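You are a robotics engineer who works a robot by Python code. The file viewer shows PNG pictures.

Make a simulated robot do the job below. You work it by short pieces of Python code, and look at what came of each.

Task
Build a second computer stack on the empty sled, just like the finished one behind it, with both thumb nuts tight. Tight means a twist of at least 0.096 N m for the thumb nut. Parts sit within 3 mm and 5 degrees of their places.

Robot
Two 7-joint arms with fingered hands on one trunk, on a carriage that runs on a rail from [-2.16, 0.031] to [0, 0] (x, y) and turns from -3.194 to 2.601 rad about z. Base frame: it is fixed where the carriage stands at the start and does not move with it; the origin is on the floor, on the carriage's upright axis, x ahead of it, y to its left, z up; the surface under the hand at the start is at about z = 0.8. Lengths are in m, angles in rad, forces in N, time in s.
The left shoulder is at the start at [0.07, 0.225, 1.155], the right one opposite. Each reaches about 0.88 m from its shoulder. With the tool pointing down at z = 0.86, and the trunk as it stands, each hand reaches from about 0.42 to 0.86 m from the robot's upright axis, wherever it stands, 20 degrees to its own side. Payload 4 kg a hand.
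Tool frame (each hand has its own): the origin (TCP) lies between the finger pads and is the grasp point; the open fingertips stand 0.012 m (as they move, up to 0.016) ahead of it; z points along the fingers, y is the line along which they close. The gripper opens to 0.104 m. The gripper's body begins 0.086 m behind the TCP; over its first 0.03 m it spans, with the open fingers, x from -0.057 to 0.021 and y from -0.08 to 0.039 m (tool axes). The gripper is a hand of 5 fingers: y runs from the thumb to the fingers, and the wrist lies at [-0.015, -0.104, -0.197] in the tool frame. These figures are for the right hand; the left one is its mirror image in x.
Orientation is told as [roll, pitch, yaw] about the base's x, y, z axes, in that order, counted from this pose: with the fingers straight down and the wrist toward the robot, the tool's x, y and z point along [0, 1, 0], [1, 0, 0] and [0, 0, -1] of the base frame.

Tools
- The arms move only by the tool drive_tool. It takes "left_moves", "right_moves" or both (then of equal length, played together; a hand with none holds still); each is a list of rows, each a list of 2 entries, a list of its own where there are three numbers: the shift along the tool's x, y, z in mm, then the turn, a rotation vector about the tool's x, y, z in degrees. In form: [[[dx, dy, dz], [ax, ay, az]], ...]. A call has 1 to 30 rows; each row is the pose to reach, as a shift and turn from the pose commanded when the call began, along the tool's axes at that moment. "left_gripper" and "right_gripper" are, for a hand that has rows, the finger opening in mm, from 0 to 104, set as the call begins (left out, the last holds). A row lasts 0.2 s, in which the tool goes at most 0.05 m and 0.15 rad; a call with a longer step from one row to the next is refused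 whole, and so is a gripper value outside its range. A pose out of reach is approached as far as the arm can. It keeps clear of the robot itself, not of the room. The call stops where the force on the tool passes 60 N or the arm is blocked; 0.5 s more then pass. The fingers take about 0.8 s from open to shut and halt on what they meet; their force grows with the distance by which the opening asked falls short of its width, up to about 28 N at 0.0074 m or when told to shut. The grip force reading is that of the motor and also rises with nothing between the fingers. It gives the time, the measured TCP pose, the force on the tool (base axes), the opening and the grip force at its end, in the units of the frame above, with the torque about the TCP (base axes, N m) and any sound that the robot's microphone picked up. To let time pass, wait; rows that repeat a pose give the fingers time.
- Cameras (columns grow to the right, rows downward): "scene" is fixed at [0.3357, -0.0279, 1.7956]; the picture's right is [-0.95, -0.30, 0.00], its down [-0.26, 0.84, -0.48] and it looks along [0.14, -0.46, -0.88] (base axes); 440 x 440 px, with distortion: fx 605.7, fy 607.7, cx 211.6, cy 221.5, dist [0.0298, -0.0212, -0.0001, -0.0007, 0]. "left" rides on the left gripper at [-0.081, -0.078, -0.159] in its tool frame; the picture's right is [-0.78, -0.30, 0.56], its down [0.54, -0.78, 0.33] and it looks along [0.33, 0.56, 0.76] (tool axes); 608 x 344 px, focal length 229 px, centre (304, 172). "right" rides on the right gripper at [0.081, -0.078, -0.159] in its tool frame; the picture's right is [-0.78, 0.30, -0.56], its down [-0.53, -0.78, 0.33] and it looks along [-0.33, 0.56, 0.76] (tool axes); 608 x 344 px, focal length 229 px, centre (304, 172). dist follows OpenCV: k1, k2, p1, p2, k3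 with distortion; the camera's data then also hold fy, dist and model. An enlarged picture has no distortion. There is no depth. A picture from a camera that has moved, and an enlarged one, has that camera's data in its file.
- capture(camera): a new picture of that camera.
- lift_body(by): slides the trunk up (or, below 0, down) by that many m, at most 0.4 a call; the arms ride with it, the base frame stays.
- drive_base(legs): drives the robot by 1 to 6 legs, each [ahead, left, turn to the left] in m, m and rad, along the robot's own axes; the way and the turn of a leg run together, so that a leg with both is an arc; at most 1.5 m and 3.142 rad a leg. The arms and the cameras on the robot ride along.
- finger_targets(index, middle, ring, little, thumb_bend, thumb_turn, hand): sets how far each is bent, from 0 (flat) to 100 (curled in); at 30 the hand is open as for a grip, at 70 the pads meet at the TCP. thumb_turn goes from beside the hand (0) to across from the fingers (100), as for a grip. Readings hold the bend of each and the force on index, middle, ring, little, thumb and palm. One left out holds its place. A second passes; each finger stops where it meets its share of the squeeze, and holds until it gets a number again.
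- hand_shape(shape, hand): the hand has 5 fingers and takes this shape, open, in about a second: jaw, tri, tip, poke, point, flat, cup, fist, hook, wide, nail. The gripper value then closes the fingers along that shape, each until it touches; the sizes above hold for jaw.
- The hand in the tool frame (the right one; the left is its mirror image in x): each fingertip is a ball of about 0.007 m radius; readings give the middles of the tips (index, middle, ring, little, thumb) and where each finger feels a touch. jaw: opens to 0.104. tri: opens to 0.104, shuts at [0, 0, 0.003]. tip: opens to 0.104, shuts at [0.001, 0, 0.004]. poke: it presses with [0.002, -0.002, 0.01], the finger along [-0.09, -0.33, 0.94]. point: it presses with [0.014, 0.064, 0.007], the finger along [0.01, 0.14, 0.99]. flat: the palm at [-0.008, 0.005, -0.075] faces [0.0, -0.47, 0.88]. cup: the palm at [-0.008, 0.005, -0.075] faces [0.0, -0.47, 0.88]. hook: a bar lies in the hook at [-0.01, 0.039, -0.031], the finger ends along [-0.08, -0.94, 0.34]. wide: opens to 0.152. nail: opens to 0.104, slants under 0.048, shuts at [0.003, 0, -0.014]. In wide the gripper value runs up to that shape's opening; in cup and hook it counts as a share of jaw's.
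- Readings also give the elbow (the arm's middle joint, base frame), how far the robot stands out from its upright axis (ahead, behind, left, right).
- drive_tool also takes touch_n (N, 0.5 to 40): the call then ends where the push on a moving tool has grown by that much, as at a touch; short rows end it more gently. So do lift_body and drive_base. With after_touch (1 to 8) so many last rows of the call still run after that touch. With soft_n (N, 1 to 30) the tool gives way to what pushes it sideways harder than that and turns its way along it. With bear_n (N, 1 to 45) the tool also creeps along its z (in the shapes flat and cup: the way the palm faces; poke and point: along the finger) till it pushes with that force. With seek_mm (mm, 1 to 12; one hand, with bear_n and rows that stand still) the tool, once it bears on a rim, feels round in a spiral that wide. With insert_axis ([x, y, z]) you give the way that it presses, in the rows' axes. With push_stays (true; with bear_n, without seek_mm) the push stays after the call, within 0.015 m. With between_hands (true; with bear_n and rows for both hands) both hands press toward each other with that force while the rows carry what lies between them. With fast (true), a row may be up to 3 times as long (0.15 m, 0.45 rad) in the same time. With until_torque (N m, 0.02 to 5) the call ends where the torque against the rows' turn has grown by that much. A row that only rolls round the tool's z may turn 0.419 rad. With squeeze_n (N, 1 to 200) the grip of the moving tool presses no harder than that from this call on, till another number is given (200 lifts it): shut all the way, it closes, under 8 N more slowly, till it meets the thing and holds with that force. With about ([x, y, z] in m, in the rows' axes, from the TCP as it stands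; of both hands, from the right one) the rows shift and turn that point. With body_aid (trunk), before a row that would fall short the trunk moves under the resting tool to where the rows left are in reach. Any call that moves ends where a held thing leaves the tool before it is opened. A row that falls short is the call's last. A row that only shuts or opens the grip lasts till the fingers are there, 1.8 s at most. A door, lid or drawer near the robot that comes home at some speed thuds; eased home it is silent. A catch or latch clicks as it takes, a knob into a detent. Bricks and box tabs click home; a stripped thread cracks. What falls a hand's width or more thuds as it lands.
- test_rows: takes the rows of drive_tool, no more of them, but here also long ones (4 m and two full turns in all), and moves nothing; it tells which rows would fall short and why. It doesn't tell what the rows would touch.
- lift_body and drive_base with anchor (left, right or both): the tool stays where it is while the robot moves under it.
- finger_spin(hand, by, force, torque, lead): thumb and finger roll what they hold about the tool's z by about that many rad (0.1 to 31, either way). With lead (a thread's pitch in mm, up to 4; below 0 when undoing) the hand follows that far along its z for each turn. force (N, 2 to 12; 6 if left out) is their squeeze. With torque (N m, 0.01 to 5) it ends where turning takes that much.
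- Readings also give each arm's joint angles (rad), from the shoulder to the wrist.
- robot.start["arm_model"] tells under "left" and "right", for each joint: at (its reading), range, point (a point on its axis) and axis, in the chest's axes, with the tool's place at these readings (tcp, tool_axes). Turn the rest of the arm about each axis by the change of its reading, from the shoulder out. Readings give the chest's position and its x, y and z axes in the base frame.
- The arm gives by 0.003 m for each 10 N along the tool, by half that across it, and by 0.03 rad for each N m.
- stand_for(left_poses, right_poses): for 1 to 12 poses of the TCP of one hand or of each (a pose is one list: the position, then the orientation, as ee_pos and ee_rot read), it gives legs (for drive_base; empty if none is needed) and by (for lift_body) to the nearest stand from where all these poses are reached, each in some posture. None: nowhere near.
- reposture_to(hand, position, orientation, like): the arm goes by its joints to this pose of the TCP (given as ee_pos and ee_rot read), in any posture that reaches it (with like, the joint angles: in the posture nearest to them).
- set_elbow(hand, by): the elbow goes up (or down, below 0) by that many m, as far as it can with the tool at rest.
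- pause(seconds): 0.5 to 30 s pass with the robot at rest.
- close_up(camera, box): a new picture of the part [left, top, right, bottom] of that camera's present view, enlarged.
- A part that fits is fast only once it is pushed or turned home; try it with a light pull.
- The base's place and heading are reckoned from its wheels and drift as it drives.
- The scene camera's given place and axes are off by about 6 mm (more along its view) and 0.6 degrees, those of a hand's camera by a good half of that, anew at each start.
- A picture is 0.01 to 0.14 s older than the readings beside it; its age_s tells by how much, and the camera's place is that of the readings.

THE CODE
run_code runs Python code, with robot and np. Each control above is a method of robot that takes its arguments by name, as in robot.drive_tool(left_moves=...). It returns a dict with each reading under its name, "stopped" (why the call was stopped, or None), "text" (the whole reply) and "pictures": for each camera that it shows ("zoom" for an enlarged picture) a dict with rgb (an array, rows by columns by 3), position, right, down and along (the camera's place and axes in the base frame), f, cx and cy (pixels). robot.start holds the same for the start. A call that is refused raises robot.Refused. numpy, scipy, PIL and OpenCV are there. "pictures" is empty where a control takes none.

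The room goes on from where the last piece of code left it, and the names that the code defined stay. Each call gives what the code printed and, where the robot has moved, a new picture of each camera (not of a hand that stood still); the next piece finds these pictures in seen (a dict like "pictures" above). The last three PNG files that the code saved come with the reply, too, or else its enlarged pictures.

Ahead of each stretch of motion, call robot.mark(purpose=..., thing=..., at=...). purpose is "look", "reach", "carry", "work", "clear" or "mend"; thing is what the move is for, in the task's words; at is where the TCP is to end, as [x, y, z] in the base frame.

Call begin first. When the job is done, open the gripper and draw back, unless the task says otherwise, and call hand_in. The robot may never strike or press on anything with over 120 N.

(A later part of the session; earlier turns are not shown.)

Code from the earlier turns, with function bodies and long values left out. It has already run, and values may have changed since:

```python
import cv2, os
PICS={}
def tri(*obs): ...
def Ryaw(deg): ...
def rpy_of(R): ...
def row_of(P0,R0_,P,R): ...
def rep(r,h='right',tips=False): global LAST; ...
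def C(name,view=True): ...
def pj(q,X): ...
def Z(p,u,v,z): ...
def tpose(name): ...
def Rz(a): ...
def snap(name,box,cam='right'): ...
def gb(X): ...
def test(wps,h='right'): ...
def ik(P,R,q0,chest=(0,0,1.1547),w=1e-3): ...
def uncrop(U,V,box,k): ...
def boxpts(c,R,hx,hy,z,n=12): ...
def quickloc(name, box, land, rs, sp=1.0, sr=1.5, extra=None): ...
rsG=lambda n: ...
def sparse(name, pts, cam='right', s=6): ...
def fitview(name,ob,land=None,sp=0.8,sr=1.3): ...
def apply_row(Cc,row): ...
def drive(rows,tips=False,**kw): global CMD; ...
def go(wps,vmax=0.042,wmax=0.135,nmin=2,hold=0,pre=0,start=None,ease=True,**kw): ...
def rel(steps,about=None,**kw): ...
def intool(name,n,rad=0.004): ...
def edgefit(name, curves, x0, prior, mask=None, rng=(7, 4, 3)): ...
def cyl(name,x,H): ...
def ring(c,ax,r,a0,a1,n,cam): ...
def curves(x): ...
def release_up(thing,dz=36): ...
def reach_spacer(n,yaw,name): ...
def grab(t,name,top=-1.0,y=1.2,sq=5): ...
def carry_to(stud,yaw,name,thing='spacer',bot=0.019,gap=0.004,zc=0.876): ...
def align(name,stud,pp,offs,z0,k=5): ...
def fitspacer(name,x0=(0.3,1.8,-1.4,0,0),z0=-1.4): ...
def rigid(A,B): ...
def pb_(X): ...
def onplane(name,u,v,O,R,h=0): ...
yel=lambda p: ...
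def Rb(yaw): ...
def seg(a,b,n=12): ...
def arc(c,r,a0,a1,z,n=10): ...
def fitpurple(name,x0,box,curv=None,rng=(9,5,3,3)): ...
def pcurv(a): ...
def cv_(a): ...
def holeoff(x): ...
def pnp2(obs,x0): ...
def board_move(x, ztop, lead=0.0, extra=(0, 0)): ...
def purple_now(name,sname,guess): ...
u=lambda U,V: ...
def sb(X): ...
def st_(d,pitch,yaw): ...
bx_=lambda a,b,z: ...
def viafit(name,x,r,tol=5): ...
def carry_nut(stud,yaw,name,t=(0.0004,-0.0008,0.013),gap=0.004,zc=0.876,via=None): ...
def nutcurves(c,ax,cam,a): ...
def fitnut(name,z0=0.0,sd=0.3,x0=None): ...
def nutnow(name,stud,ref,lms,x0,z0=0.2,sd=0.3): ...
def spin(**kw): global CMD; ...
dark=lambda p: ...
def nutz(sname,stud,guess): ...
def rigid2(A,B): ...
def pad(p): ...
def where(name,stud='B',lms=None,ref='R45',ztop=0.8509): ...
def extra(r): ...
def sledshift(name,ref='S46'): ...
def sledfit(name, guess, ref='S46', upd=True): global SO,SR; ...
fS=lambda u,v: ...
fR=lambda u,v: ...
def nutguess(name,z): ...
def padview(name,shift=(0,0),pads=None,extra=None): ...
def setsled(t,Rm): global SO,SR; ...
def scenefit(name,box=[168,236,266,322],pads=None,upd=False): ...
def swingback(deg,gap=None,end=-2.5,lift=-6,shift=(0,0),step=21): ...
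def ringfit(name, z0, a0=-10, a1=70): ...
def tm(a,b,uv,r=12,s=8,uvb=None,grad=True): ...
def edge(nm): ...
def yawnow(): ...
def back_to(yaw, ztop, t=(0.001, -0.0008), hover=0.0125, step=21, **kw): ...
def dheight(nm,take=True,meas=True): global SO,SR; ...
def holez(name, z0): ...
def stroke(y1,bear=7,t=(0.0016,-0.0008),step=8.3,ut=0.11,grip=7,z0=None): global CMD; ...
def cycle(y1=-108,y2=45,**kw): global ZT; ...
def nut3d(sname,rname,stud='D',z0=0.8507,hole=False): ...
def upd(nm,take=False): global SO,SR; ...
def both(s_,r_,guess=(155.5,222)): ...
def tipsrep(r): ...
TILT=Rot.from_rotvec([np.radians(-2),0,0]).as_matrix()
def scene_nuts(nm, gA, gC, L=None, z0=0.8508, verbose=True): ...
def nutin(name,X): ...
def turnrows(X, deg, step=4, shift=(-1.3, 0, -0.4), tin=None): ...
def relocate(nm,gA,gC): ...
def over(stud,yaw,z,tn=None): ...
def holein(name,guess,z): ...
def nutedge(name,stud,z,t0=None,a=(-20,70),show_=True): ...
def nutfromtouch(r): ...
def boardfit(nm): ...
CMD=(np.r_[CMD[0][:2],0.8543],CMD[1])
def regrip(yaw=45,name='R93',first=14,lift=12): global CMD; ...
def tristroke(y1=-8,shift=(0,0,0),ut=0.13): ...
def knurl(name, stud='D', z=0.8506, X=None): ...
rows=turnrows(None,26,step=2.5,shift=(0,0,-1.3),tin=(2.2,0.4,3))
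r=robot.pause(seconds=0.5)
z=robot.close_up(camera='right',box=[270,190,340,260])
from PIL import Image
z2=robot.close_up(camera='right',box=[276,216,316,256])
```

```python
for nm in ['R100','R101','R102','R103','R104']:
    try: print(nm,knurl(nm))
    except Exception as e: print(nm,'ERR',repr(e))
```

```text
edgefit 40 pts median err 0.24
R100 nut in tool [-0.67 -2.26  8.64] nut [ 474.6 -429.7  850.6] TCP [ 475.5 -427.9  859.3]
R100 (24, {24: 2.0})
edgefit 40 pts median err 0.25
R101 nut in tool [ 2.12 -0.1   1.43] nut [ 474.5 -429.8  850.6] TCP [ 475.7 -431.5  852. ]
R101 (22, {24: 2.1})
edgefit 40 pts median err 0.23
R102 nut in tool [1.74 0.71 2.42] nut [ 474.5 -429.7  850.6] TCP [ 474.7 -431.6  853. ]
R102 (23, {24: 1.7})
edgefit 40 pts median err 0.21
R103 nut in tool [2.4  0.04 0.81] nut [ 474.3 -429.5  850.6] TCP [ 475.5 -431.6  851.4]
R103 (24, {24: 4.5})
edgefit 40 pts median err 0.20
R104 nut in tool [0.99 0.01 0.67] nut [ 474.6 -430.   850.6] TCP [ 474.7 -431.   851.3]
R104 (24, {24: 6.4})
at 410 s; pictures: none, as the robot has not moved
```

```python
cD=np.array([0.4746,-0.4299])
for nm in ['R102','R103','R104']:
    P,R=tpose(nm);T=PICS[nm]['tips']
    W=(P+T@R.T)
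    print(nm,'yaw',np.degrees(rpy_of(R))[2].round(1),(T[[0,1,4]]*1e3).round(1).tolist())
    for i in (0,1,4):
        d=W[i,:2]-cD;print('   ',i,(W[i]*1e3).round(1),'r',(np.linalg.norm(d)*1e3).round(1),'ang',np.degrees(np.arctan2(d[1],d[0])).round(1))
def crop(nm,X,w=200,h=130,s=3,gam=0.55):
    q=C(nm);u,v=pj(q,X)[0];u=int(u);v=int(v)
    im=q['rgb'][v-h:v+h,u-w:u+w].astype(float)/255
    im=(im**gam*255).astype(np.uint8)
    return cv2.resize(im,None,fx=s,fy=s,interpolation=cv2.INTER_CUBIC),(u-w,v-h)
for k,nm in enumerate(['R103','R104']):
    im,o=crop(nm,np.array([0.461,-0.432,0.845]),w=160,h=140);print(nm,o);Image.fromarray(im).save('c%d.png'%k)
```

```text
R102 yaw 31.5 [[9.0, 12.9, 4.2], [-9.5, 9.8, 2.6], [0.3, -13.2, 2.4]]
    0 [ 481.1 -417.2  849.2] r 14.3 ang 62.8
    1 [ 488.1 -434.6  850.7] r 14.3 ang -19.0
    4 [ 463.4 -438.2  850.2] r 14.0 ang -143.3
R103 yaw 31.6 [[9.4, 12.6, 3.2], [-9.4, 9.5, 1.8], [-1.1, -13.5, 3.3]]
    0 [ 481.4 -417.   848.7] r 14.6 ang 62.4
    1 [ 488.5 -434.6  850. ] r 14.7 ang -18.7
    4 [ 464.7 -439.6  847.6] r 13.9 ang -135.8
R104 yaw 7.5 [[9.2, 12.3, 2.8], [-9.5, 11.5, 2.6], [-3.2, -13.1, 1.6]]
    0 [ 485.8 -420.2  848.9] r 14.8 ang 40.8
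    1 [ 487.4 -438.9  849.1] r 15.6 ang -35.0
    4 [ 462.2 -435.8  849.2] r 13.8 ang -154.5
R103 (1564, 1203)
R104 (1599, 1231)
at 410 s; pictures: c0.png, c1.png
```

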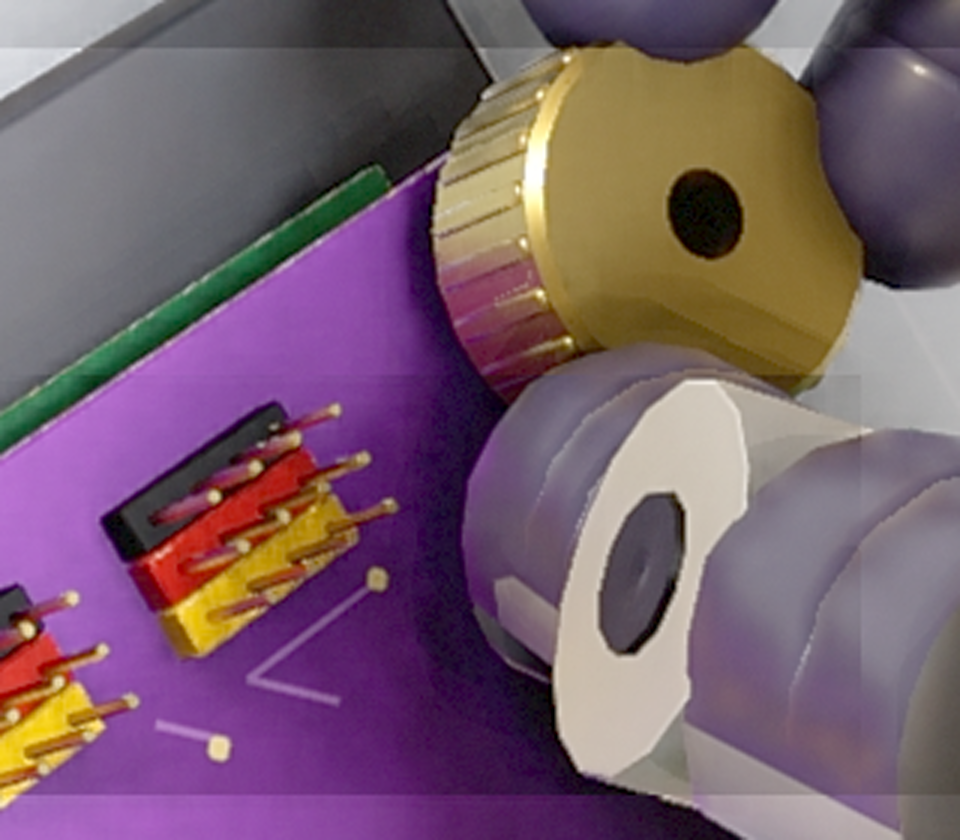

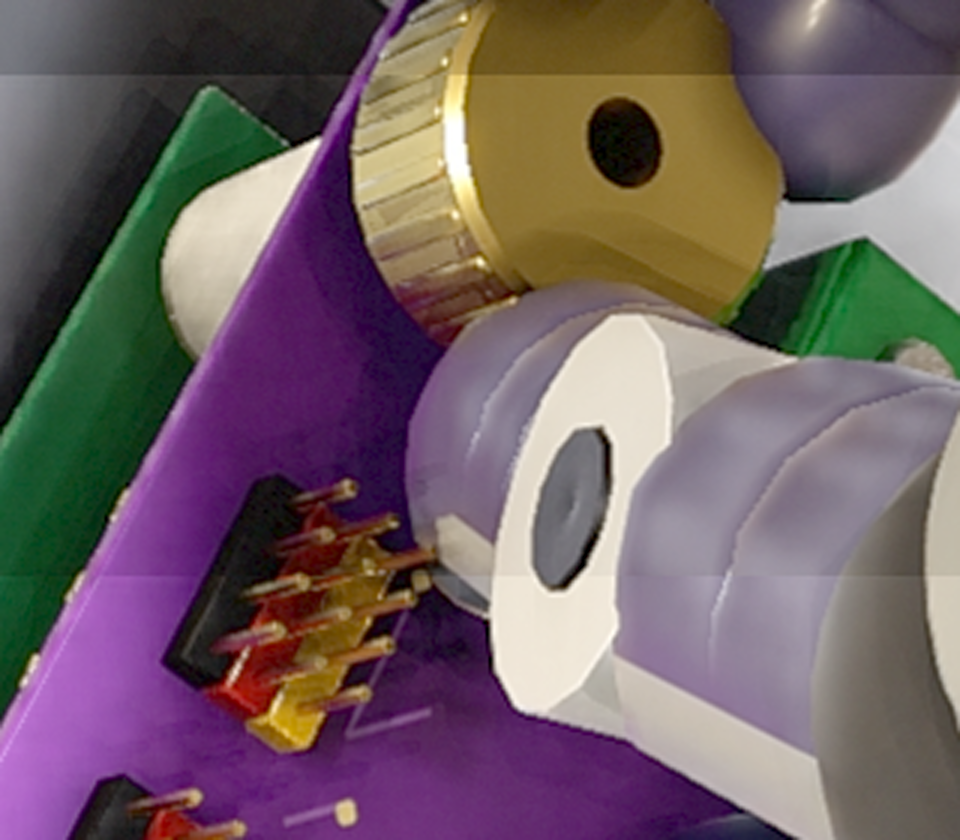

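```python
a=np.array([390,507])/3+[1564,1203]; b=np.array([349,488])/3+[1599,1231]
# corner pin of the black row (seen in both) gives pin height
a0=np.array([334,411])/3+[1564,1203]
X,e=tri((C('R103'),*a0),(C('R104'),*b));print('black-row pin',X*1e3,e)
X2,e=tri((C('R103'),*(np.array([363,459])/3+[1564,1203])),(C('R104'),*(np.array([391,521])/3+[1599,1231])));print('red-row pin',X2*1e3,e)
pin=Z('R103',*a,X2[2]);print('corner pin',pin*1e3, 'in R104 crop',(pj(C('R104'),pin)[0]-[1599,1231])*3)
for nm in ['R100','R101']:
    P,R=tpose(nm);T=PICS[nm]['tips'];W=(P+T@R.T)
    print(nm,'yaw',np.degrees(rpy_of(R))[2].round(1),(T[[0,1,4]]*1e3).round(1).tolist())
    for i in (0,1,4):
        d=W[i,:2]-cD;print('   ',i,(W[i]*1e3).round(1),'r',(np.linalg.norm(d)*1e3).round(1),'ang',np.degrees(np.arctan2(d[1],d[0])).round(1))
print([k for k in PICS][-25:])
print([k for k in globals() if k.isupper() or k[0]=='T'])
for k,nm in enumerate(['R101','R104']):
    im,o=crop(nm,np.array([0.470,-0.440,0.848]),w=240,h=200,s=2);print(nm,o);Image.fromarray(im).save('c%d.png'%k)
```

```text
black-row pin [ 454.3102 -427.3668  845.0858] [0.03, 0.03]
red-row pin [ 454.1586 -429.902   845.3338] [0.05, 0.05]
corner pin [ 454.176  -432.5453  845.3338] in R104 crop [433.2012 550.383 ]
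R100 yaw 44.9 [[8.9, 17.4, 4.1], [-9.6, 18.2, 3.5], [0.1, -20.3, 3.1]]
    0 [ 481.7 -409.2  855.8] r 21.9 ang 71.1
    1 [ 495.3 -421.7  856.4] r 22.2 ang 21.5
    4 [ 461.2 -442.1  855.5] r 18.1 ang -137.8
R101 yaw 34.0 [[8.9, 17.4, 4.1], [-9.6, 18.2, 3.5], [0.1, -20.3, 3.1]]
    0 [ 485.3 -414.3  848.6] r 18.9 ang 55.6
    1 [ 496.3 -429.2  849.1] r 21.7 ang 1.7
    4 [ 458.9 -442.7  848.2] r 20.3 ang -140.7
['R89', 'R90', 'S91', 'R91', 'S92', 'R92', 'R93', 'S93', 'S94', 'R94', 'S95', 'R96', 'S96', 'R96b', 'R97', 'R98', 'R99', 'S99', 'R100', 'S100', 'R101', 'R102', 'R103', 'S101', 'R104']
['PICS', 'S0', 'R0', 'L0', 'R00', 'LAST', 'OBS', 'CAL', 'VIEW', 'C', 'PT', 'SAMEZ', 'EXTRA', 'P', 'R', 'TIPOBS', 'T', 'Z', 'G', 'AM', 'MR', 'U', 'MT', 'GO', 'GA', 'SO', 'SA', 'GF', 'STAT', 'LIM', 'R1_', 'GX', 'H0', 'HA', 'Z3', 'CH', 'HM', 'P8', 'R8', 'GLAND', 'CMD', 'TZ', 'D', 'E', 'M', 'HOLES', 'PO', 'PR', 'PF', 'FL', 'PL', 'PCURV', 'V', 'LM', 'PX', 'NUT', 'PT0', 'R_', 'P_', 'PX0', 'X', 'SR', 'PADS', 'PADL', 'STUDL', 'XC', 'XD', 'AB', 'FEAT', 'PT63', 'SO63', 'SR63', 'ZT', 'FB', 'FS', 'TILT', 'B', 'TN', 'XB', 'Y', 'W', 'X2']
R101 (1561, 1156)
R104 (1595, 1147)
at 410 s; pictures: c0.png, c1.png
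```

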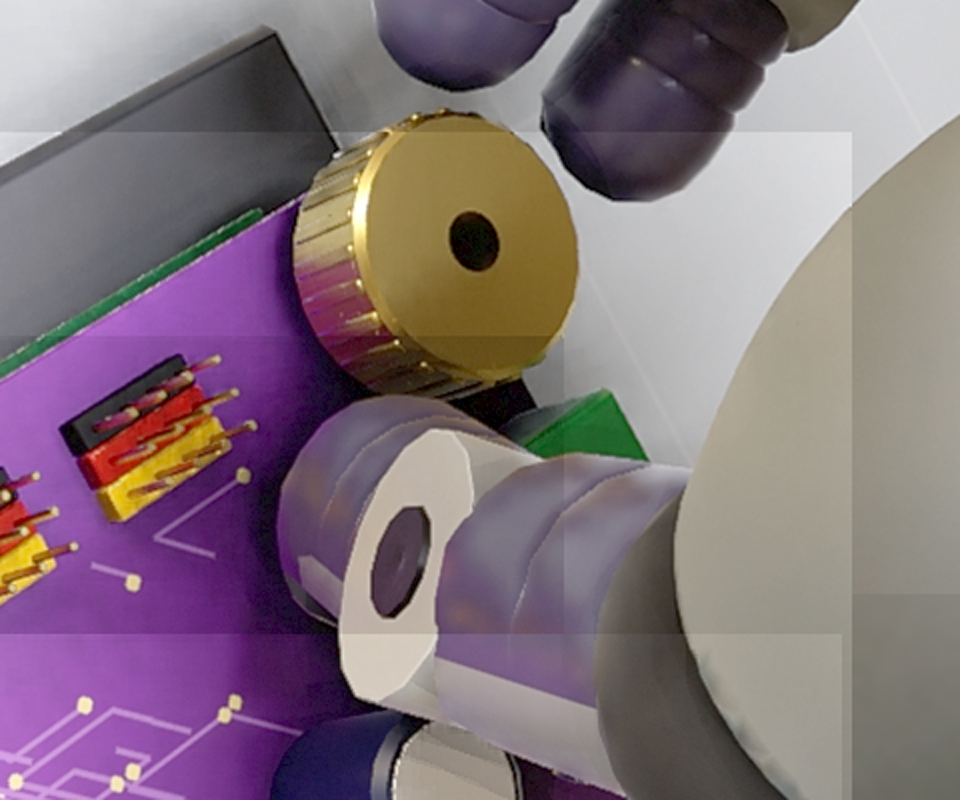

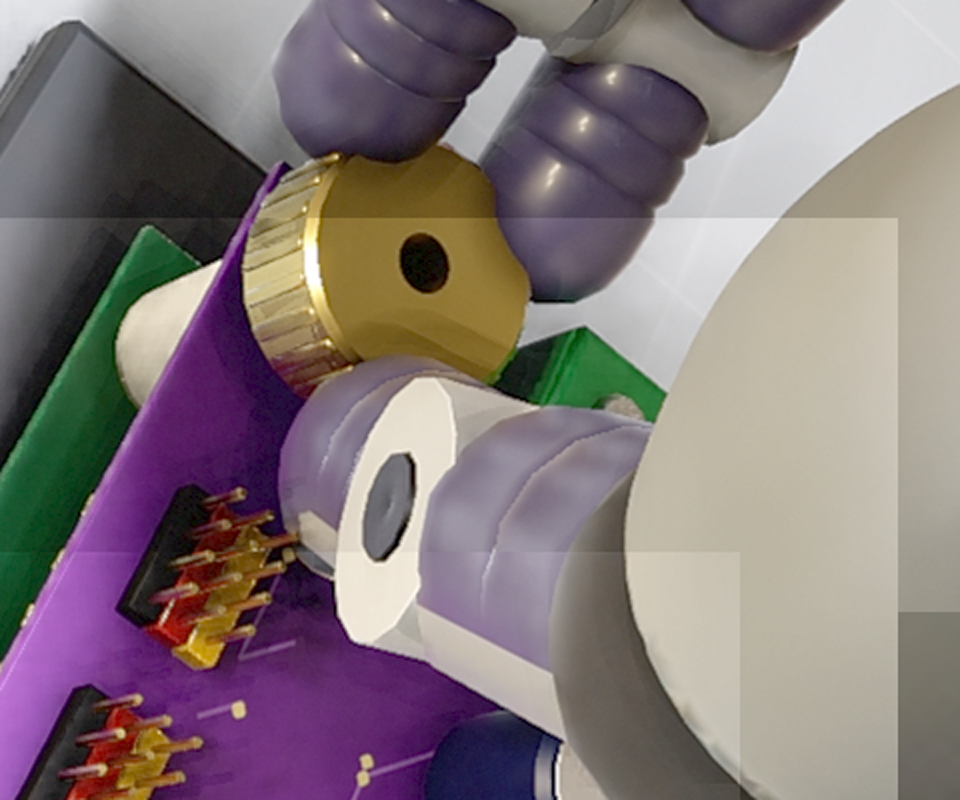

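```python
Xc,e=tri((C('R101'),*(np.array([606,391])/2+[1561,1156])),(C('R104'),*(np.array([585,328])/2+[1595,1147])));print('block corner',Xc*1e3,e)
ims=[]
for nm in ['S95','S96','S99']:
    im,o=crop(nm,np.array([0.470,-0.445,0.846]),w=80,h=80,s=3);print(nm,o);ims.append(im)
Image.fromarray(np.hstack(ims)).save('c0.png')
for nm in list(PICS)[-60:]:
    if nm[0]=='R':
        try:
            P,R=tpose(nm);print(nm,(P*1e3).round(0),np.degrees(rpy_of(R))[2].round(0),(PICS[nm]['tips'][[0,1,4]]*1e3).round(1).tolist())
        except Exception as e: print(nm,e)
```

```text
block corner [ 479.3271 -444.5782  849.4977] [0.18, 0.18]
S95 (95, 118)
S96 (95, 118)
S99 (95, 118)
R70 [ 483. -423.  866.] 55.0 [[0.7, 11.0, 4.1], [-9.0, -4.2, -46.8], [0.1, -12.0, 3.3]]
R71 [ 483. -422.  861.] 55.0 [[1.2, 12.5, 4.0], [-7.5, -3.9, -46.6], [0.4, -14.6, 2.8]]
R72 [ 484. -425.  863.] 45.0 [[0.6, 11.5, 4.0], [-8.1, -3.2, -47.0], [0.0, -13.7, 2.7]]
R73 [ 485. -423.  863.] 45.0 [[0.5, 13.3, 4.4], [-7.7, -4.6, -47.4], [-0.1, -13.9, 2.5]]
R74 [ 487. -424.  860.] 13.0 [[0.8, 10.8, 4.0], [-8.9, -3.6, -47.7], [-0.2, -14.7, 3.8]]
R75 [ 483. -425.  864.] 45.0 [[1.2, 12.5, 3.9], [-9.3, -4.1, -46.4], [-0.1, -14.1, 2.9]]
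R76 [ 400. -470.  872.] 50.0 [[8.5, 56.0, 3.1], [-7.9, 56.1, 4.1], [1.0, -58.0, 1.8]]
R76b [ 400. -471.  873.] 50.0 [[8.5, 56.0, 3.1], [-7.9, 56.1, 4.1], [1.0, -58.0, 1.8]]
R77 [ 399. -471.  853.] 50.0 [[9.1, 20.3, 3.9], [-9.7, 21.2, 4.4], [0.7, -22.6, 3.2]]
R78 [ 399. -470.  851.] 50.0 [[9.5, 9.6, 5.2], [-10.2, 12.9, 3.8], [0.8, -12.9, 2.4]]
R79 [ 395. -471.  852.] 24.0 [[8.2, 3.1, 2.0], [-7.2, 11.9, 3.7], [7.6, -3.4, -0.8]]
R80 [ 401. -470.  852.] 24.0 [[8.2, 3.1, 2.0], [-7.2, 11.9, 3.7], [7.6, -3.4, -0.8]]
R81 [ 392. -484.  865.] 65.0 [[8.9, 11.5, 4.2], [-9.0, 11.1, 4.6], [-0.1, -12.8, 3.6]]
R82 [ 394. -484.  866.] 65.0 [[8.9, 11.5, 4.2], [-9.0, 11.1, 4.6], [-0.1, -12.8, 3.6]]
R83 [ 394. -483.  860.] 65.0 [[8.9, 11.5, 4.2], [-9.5, 9.4, 3.1], [-0.1, -12.8, 3.6]]
R84 [ 393. -484.  861.] 65.0 [[9.2, 16.4, 4.0], [-8.4, 13.1, 1.7], [0.2, -18.6, 3.3]]
R85 [ 394. -484.  855.] 65.0 [[8.9, 18.4, 3.6], [-8.9, 18.7, 3.4], [-0.1, -18.9, 3.2]]
R86 [ 395. -484.  852.] 65.0 [[8.6, 12.0, 3.9], [-9.1, 10.4, 1.9], [0.3, -13.4, 2.7]]
R87 [ 395. -485.  853.] 37.0 [[8.4, 13.7, 4.3], [-10.3, 10.4, 1.7], [-2.9, -11.1, 2.5]]
R88 [ 473. -433.  857.] 41.0 [[8.1, 18.9, 3.0], [-8.6, 19.3, 3.2], [0.2, -20.2, 3.1]]
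R89 [ 475. -431.  859.] 41.0 [[8.1, 18.9, 3.0], [-8.6, 19.3, 3.2], [0.2, -20.2, 3.1]]
R90 [ 475. -431.  860.] 41.0 [[9.1, 8.4, 3.6], [-8.7, 10.7, 4.0], [1.1, -7.8, -0.1]]
R91 [ 474. -429.  860.] -10.0 [[8.7, 8.4, 2.7], [-8.7, 10.7, 4.0], [-2.8, -7.6, 1.3]]
R92 [ 475. -429.  860.] -26.0 [[8.7, 8.4, 2.7], [-8.7, 10.7, 4.0], [-2.8, -7.6, 1.3]]
R93 [ 474. -432.  857.] 44.0 [[9.4, 17.6, 4.3], [-9.1, 18.0, 4.0], [0.1, -19.7, 2.6]]
R94 [ 473. -432.  858.] 6.0 [[7.3, 8.9, 2.0], [-9.0, 10.2, 3.8], [1.2, -6.3, 1.2]]
R96 [ 473. -432.  853.] 45.0 [[8.2, 18.9, 4.3], [-9.0, 18.8, 3.1], [0.2, -18.7, 3.1]]
R96b [ 473. -432.  853.] 45.0 [[8.2, 18.9, 4.3], [-9.0, 18.8, 3.1], [0.2, -18.7, 3.1]]
R97 [ 474. -433.  857.] 44.0 [[8.2, 18.9, 4.3], [-9.0, 18.8, 3.1], [0.2, -18.7, 3.1]]
R98 [ 473. -430.  861.] -8.0 [[8.1, 9.5, 2.7], [-9.8, 11.3, 4.0], [0.5, -7.6, 1.3]]
R99 [ 474. -431.  858.] 45.0 [[8.9, 18.0, 3.8], [-9.6, 18.2, 3.7], [0.3, -18.8, 3.4]]
R100 [ 476. -428.  859.] 45.0 [[8.9, 17.4, 4.1], [-9.6, 18.2, 3.5], [0.1, -20.3, 3.1]]
R101 [ 476. -432.  852.] 34.0 [[8.9, 17.4, 4.1], [-9.6, 18.2, 3.5], [0.1, -20.3, 3.1]]
R102 [ 475. -432.  853.] 32.0 [[9.0, 12.9, 4.2], [-9.5, 9.8, 2.6], [0.3, -13.2, 2.4]]
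R103 [ 475. -432.  851.] 32.0 [[9.4, 12.6, 3.2], [-9.4, 9.5, 1.8], [-1.1, -13.5, 3.3]]
R104 [ 475. -431.  851.] 7.0 [[9.2, 12.3, 2.8], [-9.5, 11.5, 2.6], [-3.2, -13.1, 1.6]]
at 410 s; pictures: c0.png
```

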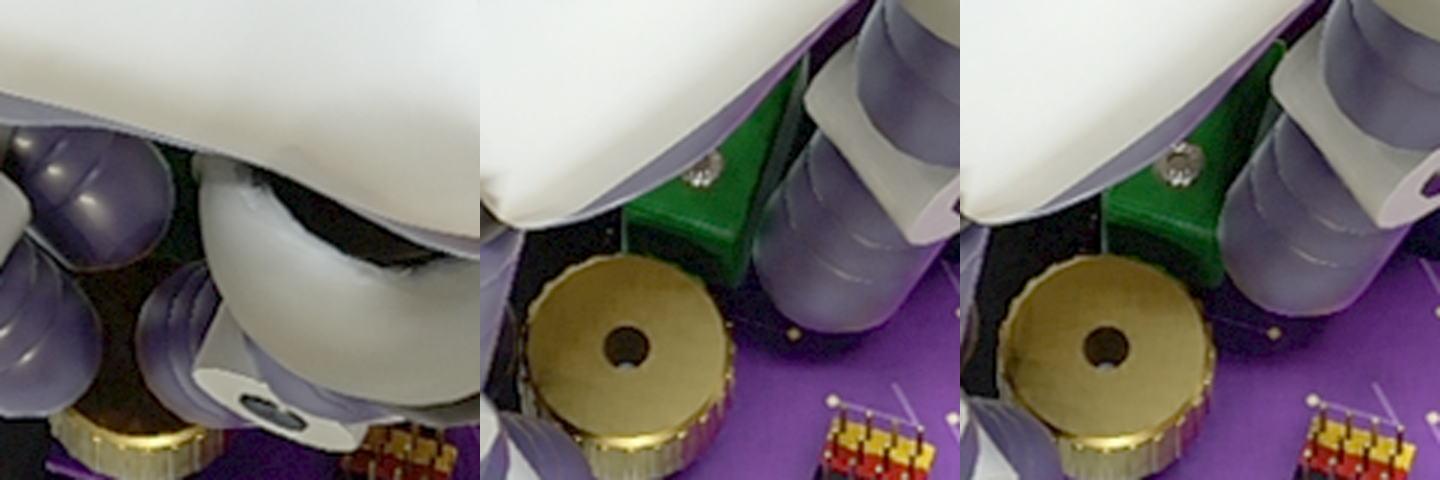

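```python
robot.mark(purpose='reach',thing='near thumb nut',at=[0.4755,-0.4315,0.8535])
P0,R0_=CMD; nutc=P0+R0_@np.array([0.0010,0.0,0.0007])
r=rel([((0,0,0),(0,0,3)),((0,0,0),(0,0,6)),((0,0,0),(0,0,8))],about=nutc,tips=True)
assert not r['stopped']
P1,R1=CMD
def posn(yaw,dz,tn):
    Rs=Ryaw(yaw)@TILT
    p=nutc-Rs@np.array([tn[0]*1e-3,tn[1]*1e-3,0]);p[2]=P0[2]+dz*1e-3
    return p,Rs
y=yawnow()
rows=[row_of(P1,R1,*posn(y+8,3.0,(1.2,0.0))),row_of(P1,R1,*posn(y+16,3.0,(1.4,0.2))),row_of(P1,R1,*posn(35,2.6,(1.5,0.4)))]
print(rows)
r=drive(rows,grip=17.5,tips=True);extra(r)
P,R=padview('R105');nutedge('R105','D',0.8506);print(knurl('R105'))
snap('S102',[176,232,274,318],'scene')
for uv in [(412,330),(465,466),(545,180)]:
    try: print(tm('S100','S102',uv))
    except Exception as e: print(e)
im,o=crop('R105',np.array([0.470,-0.436,0.848]),w=240,h=200,s=2);Image.fromarray(im).save('c0.png')
im,o=crop('S102',np.array([0.470,-0.440,0.846]),w=90,h=90,s=4);Image.fromarray(im).save('c1.png')
```

```text
3 rows t 410.9 stop: None | P [ 0.475  -0.4292  0.8525] rpy [ 0.23 -2.29 15.41] F [-2.4, -3.8, 3.4] T [-0.01, 0.04, 0.13] gap 0.0113 grip 16.8 ff [12.4, 4.3, 0.1, 0.1, 20.9, 0.0]
[[  9.2  12.3   2.8]
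 [ -9.4   9.9   3. ]
 [-25.2  -4.2 -65.8]
 [-37.3  -6.5 -69.4]
 [  0.  -13.8   3.5]] [66.0, 69.0, 100.0, 100.0, 65.0, 100.0]
right_touch [[0.0057, 0.0091, 0.0033], [-0.0059, 0.0067, 0.0032], None, None, [0.0017, -0.0115, 0.0037]]
   err [ 0.3 -1.7  0.7] [ 0.16 -0.15 -0.1 ]   cam-TCP [ 474.8 -432.2  852.6] [-0.08 -2.24 15.32]
[[[0.14393993008927378, 0.329688434786099, -2.841824705332116], [0.08017722236266207, 0.4515765238955936, -7.995038095118836]], [[-0.06859492317288603, 0.3564199603727651, -2.8402316272189108], [0.0681304091765752, 0.7363755774864498, -15.989961688594903]], [[-0.2137903288074211, 0.2743987946887008, -2.442537932518754], [0.06262789982293314, 0.8639739470538633, -19.576883159145286]]]
3 rows t 412.0 stop: None | P [ 0.4757 -0.428   0.8543] rpy [ 0.46 -2.01 34.78] F [-0.6, 0.3, -0.3] T [0.02, 0.02, 0.0] gap 0.0172 grip 0.2 ff [0.0, 0.0, 0.0, 0.0, 0.4, 0.0]
[[  9.1  14.3   4.3]
 [ -8.5  13.    3.2]
 [-24.2  -4.6 -65.2]
 [-37.3  -6.5 -69.4]
 [  1.5 -18.3   3.2]] [65.0, 66.0, 100.0, 100.0, 63.0, 100.0]
   err [0.4 1.6 0.7] [ 0.41  0.06 -0.18]   cam-TCP [ 475.1 -428.6  855.6] [ 0.37 -2.19 34.81]
['right_contact_force: [-0.6, 0.3, -0.3]', 'right_torque: [0.02, 0.02, 0.0]', "right joints allow a turn about the tool's z of: [3.316, -6.283]"]
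shift [-6 -9] ['q1', 'q2', 'q3', 'q4', 'q5', 'q6', 'q7', 'q8', 'q9', 'q10', 'q11']
R105 11 landmarks, view [ 1.   -1.78 -1.75 -0.74  0.61  1.36] rms 0.99 {'q2': [-1.5, -1.7], 'q7': [-1.4, 1.7], 'q11': [1.7, -0.5]}
TCP [ 476.  -430.3  853.8] [ 0.35 -2.14 34.88]
edgefit 40 pts median err 0.25
R105 nut in tool [ 0.92 -0.87  3.14] nut [ 474.8 -430.   850.6] TCP [ 476.  -430.3  853.8]
edgefit 40 pts median err 0.25
R105 nut in tool [ 0.92 -0.87  3.14] nut [ 474.8 -430.   850.6] TCP [ 476.  -430.3  853.8]
(24, {24: 7.4})
(array([-1.946 ,  2.4806]), 0.9622711539268494)
(array([-2.279 ,  2.1775]), 0.9952803254127502)
(array([-2.0538,  2.7759]), 0.98079514503479)
at 412 s; pictures: scene, right, o0.png, c0.png, c1.png
```

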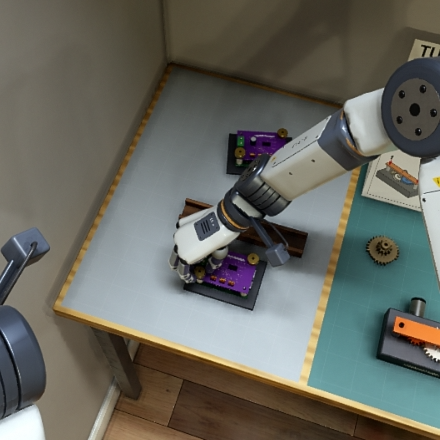

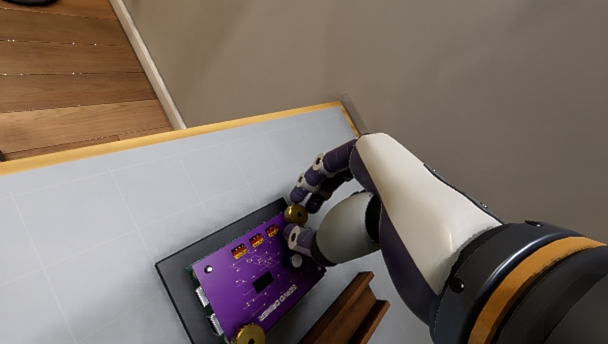

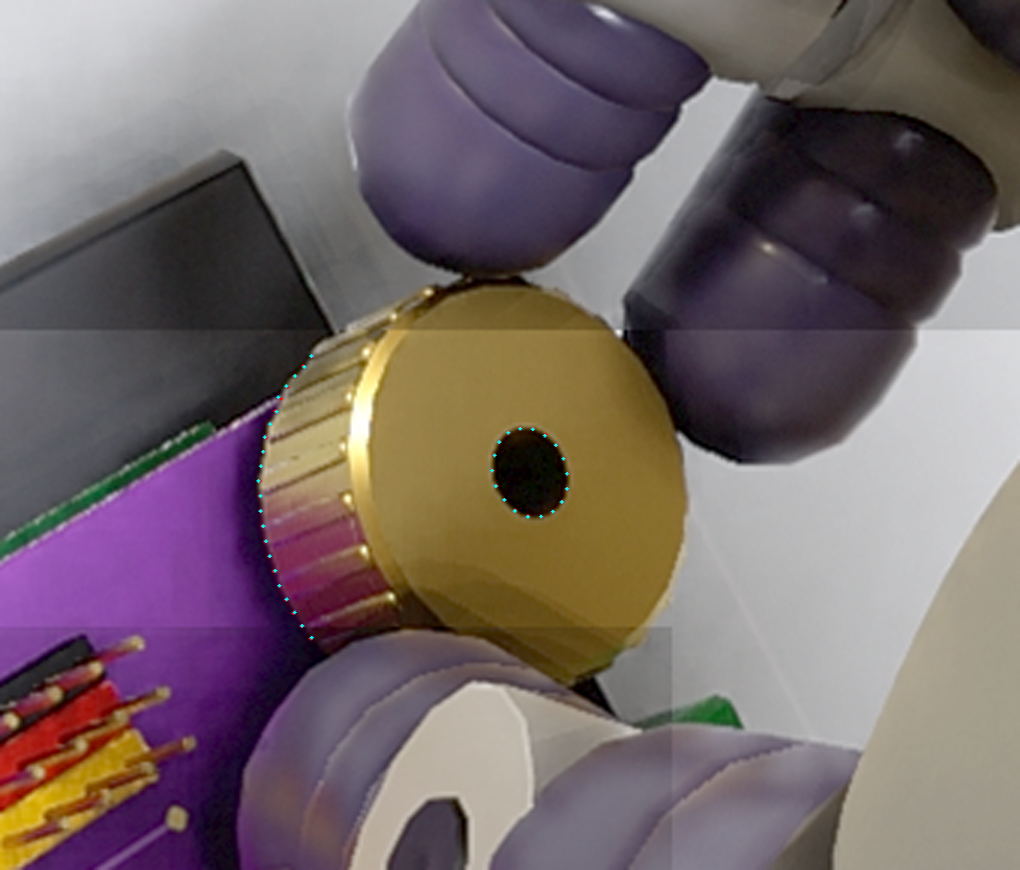

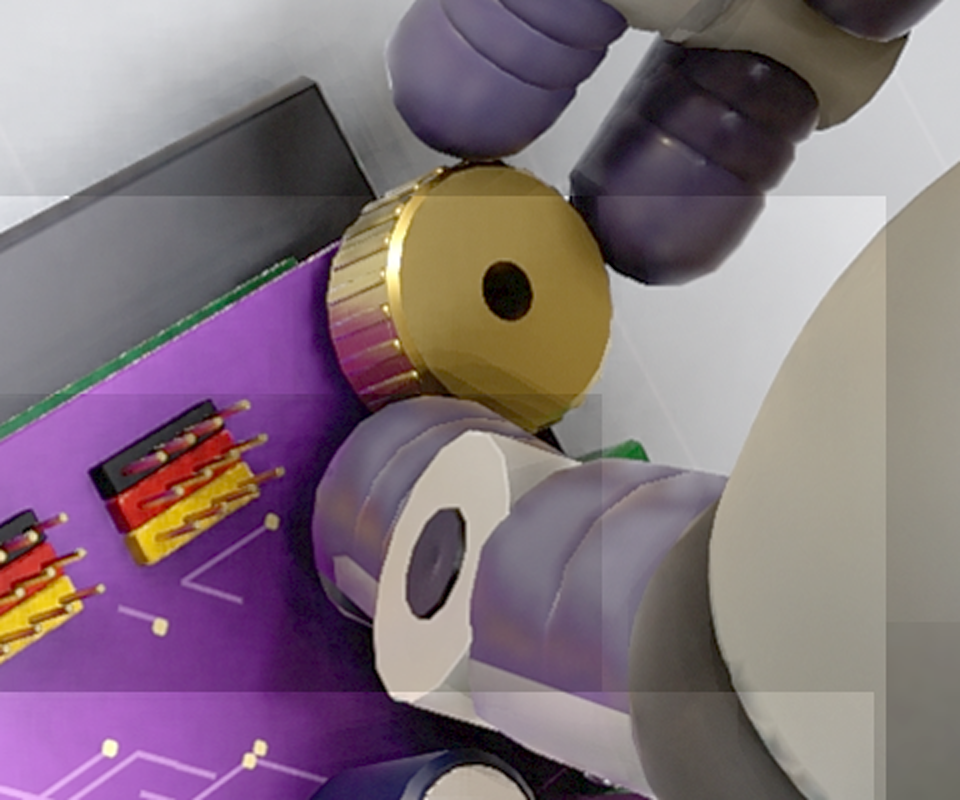

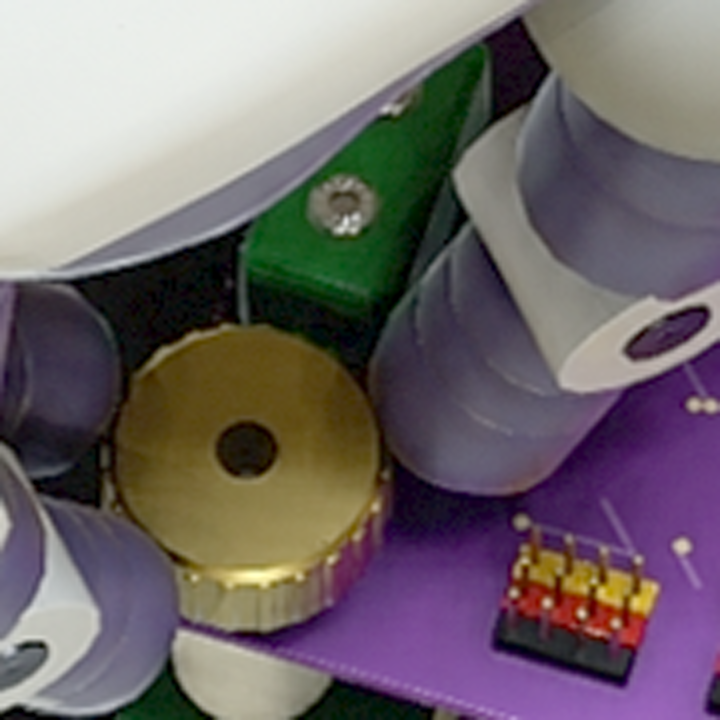

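```python
robot.mark(purpose='work',thing='near thumb nut',at=[0.4755,-0.4308,0.8532])
r=drive([[[0,-0.9,0.5],[0,0,0]],[[0,-0.9,1.0],[0,0,0]],[[0,-0.9,1.8],[0,0,0]]],grip=7,squeeze_n=20,tips=True);extra(r)
if all(r['right_touch'][i] is not None for i in (0,1,4)): nutfromtouch(r)
P,R=padview('R106');print(knurl('R106'))
def fing(nm):
    P,R=tpose(nm);T=PICS[nm]['tips'];W=(P+T@R.T)
    for i in (0,1,4):
        d=W[i,:2]-cD;print('   ',i,(W[i]*1e3).round(1),'r',(np.linalg.norm(d)*1e3).round(1),'ang',np.degrees(np.arctan2(d[1],d[0])).round(1))
fing('R106')
snap('S103',[176,232,274,318],'scene')
for uv in [(412,330),(465,466),(545,180)]:
    try: print(tm('S102','S103',uv))
    except Exception as e: print(e)
im,o=crop('R106',np.array([0.470,-0.436,0.848]),w=240,h=200,s=2);Image.fromarray(im).save('c0.png')
im,o=crop('S103',np.array([0.470,-0.440,0.846]),w=90,h=90,s=4);Image.fromarray(im).save('c1.png')
```

```text
3 rows t 413.2 stop: None | P [ 0.4739 -0.4272  0.8533] rpy [ 0.46 -2.01 34.66] F [-2.2, 0.5, 0.7] T [0.06, 0.04, 0.04] gap 0.012 grip 19.5 ff [8.6, 8.1, 0.0, 0.0, 17.6, 0.0]
[[  9.5  12.    4. ]
 [-10.6  11.2   3.4]
 [-24.9  -7.  -59.8]
 [-35.9  -8.2 -67.2]
 [  0.2 -12.4   3. ]] [66.0, 68.0, 98.0, 100.0, 65.0, 100.0]
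right_touch [[0.0055, 0.0095, 0.0027], [-0.0067, 0.0087, 0.004], None, None, [0.0001, -0.0092, 0.0038]]
   err [-0.1  1.   1.2] [ 0.29  0.07 -0.17]   cam-TCP [ 474.3 -430.1  854.2] [ 0.35 -2.14 34.78]
['right_contact_force: [-2.2, 0.5, 0.7]', 'right_torque: [0.06, 0.04, 0.04]', 'right_touch: [[0.0055, 0.0095, 0.0027], [-0.0067, 0.0087, 0.004], -, -, [0.0001, -0.0092, 0.0038]]', "right joints allow a turn about the tool's z of: [3.316, -6.283]"]
   nut from touches [-0.1  1.1] [0.4 0.4 0.6]
shift [ 3 -6] ['q1', 'q2', 'q3', 'q4', 'q5', 'q6', 'q7', 'q8', 'q9', 'q10', 'q11']
R106 11 landmarks, view [ 0.21 -0.69 -1.79 -0.45  0.85  0.62] rms 0.94 {'q2': [-1.4, -1.8], 'q7': [-1.5, 1.5]}
TCP [ 474.4 -430.8  852.3] [ 0.36 -2.09 34.82]
edgefit 39 pts median err 0.24
R106 nut in tool [0.46 0.81 1.78] nut [ 474.8 -430.   850.6] TCP [ 474.4 -430.8  852.3]
(22, {24: 7.6})
    0 [ 478.9 -416.1  848.8] r 14.5 ang 72.8
    1 [ 489.7 -433.1  849.3] r 15.4 ang -11.8
    4 [ 464.1 -437.7  848.9] r 13.0 ang -143.4
(array([ 0.0156, -0.0893]), 0.9973057508468628)
(array([-0.0045, -0.0477]), 0.9997099041938782)
(array([ 0.0391, -0.152 ]), 0.9969934821128845)
at 413 s; pictures: scene, right, c0.png, c1.png
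```

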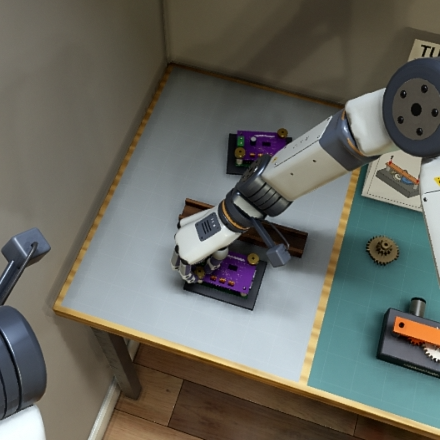

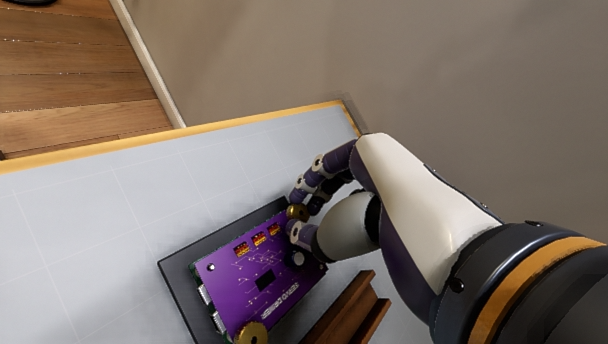

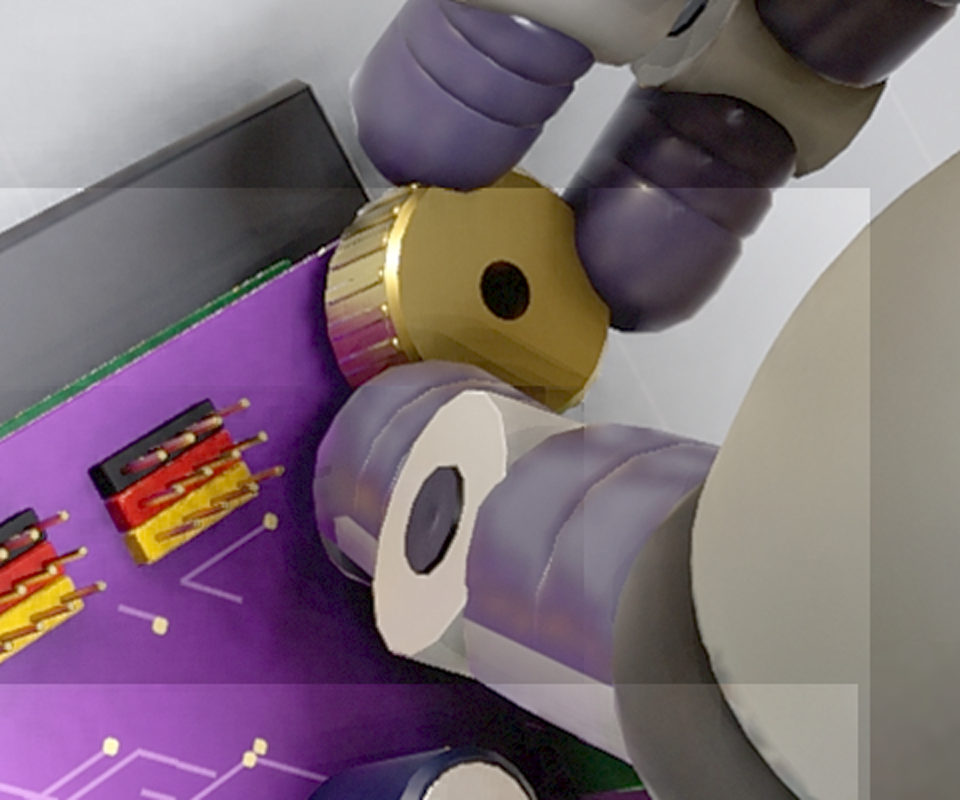

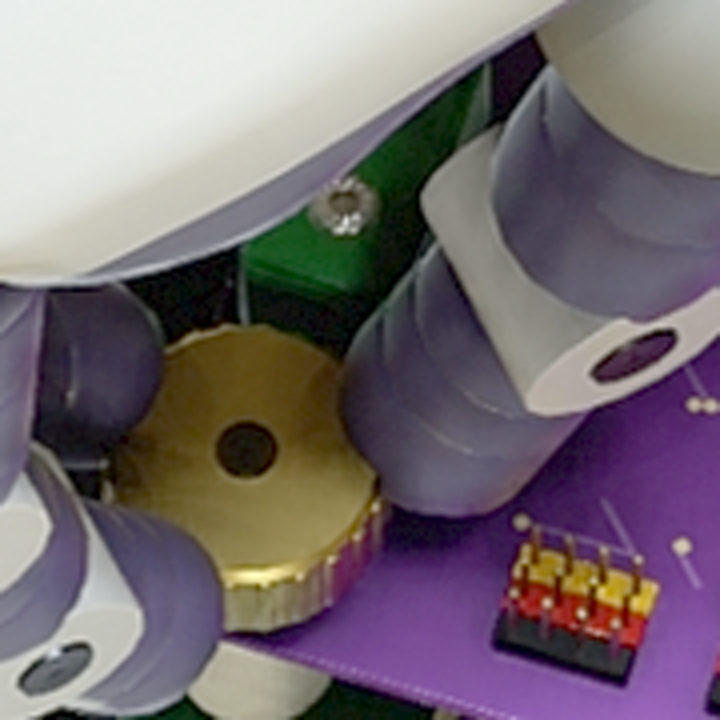

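```python
rows=turnrows(None,15,step=2.5,shift=(0,0,0.6),tin=(0.3,0.2,3))
r=drive(rows,until_torque=0.13,tips=True); extra(r)
if all(r['right_touch'][i] is not None for i in (0,1,4)): nutfromtouch(r)
print(r['right_joint angles'])
P,R=padview('R107');print(knurl('R107'));fing('R107')
snap('S104',[176,232,274,318],'scene')
for uv in [(412,330),(465,466),(545,180)]:
    try: print(tm('S103','S104',uv))
    except Exception as e: print(e)
im,o=crop('R107',np.array([0.470,-0.436,0.848]),w=240,h=200,s=2);Image.fromarray(im).save('c0.png')
im,o=crop('S104',np.array([0.470,-0.440,0.846]),w=90,h=90,s=4);Image.fromarray(im).save('c1.png')
```

```text
6 rows t 414.9 stop: None | P [ 0.4737 -0.4268  0.8529] rpy [ 0.34 -2.46 19.77] F [-0.5, 1.4, 3.0] T [0.02, 0.0, 0.07] gap 0.0115 grip 16.7 ff [9.2, 9.0, 0.0, 0.0, 16.0, 0.1]
[[  9.5  12.    4. ]
 [ -8.7  13.4   4.5]
 [-24.7  -4.1 -64.8]
 [-37.2  -6.3 -71.2]
 [ -2.3 -12.8   1.3]] [67.0, 66.0, 100.0, 100.0, 65.0, 100.0]
right_touch [[0.0078, 0.0086, 0.0022], [-0.0063, 0.0088, 0.0042], None, None, [-0.0014, -0.0074, 0.003]]
   err [-0.   1.3  0.9] [ 0.19 -0.35 -0.14]   cam-TCP [ 474.4 -429.5  853.4] [ 0.19 -2.45 19.79]
['right_contact_force: [-0.5, 1.4, 3.0]', 'right_torque: [0.02, 0.0, 0.07]', 'right_touch: [[0.0078, 0.0086, 0.0022], [-0.0063, 0.0088, 0.0042], -, -, [-0.0014, -0.0074, 0.003]]', "right joints allow a turn about the tool's z of: [2.793, -6.283]"]
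   nut from touches [0.7 2.1] [-0. -0. -0.]
[-0.543, 2.143, -0.264, 1.916, 1.019, 0.075, 0.834]
shift [ 1 -8] ['q2', 'q3', 'q4', 'q5', 'q6', 'q7', 'q8', 'q9', 'q10', 'q11']
R107 10 landmarks, view [-0.16 -0.94 -1.23 -0.39  0.89  0.72] rms 1.01 {'q2': [-1.9, -0.9], 'q5': [0.9, -1.5], 'q7': [-1.3, 2.2]}
TCP [ 474.1 -430.5  852.1] [ 0.18 -2.39 19.83]
edgefit 40 pts median err 0.25
R107 nut in tool [0.2  0.85 1.54] nut [ 474.9 -430.   850.6] TCP [ 474.1 -430.5  852.1]
(24, {24: 6.3})
    0 [ 482.3 -417.4  848.6] r 14.7 ang 58.4
    1 [ 489.8 -434.   848.1] r 15.8 ang -15.2
    4 [ 462.9 -436.9  850.3] r 13.7 ang -149.0
(array([ 0.0763, -0.1068]), 0.9944407343864441)
(array([-0.0172,  0.0718]), 0.998477041721344)
(array([-1.1902,  0.7484]), 0.5353326797485352)
at 415 s; pictures: scene, right, c0.png, c1.png
```

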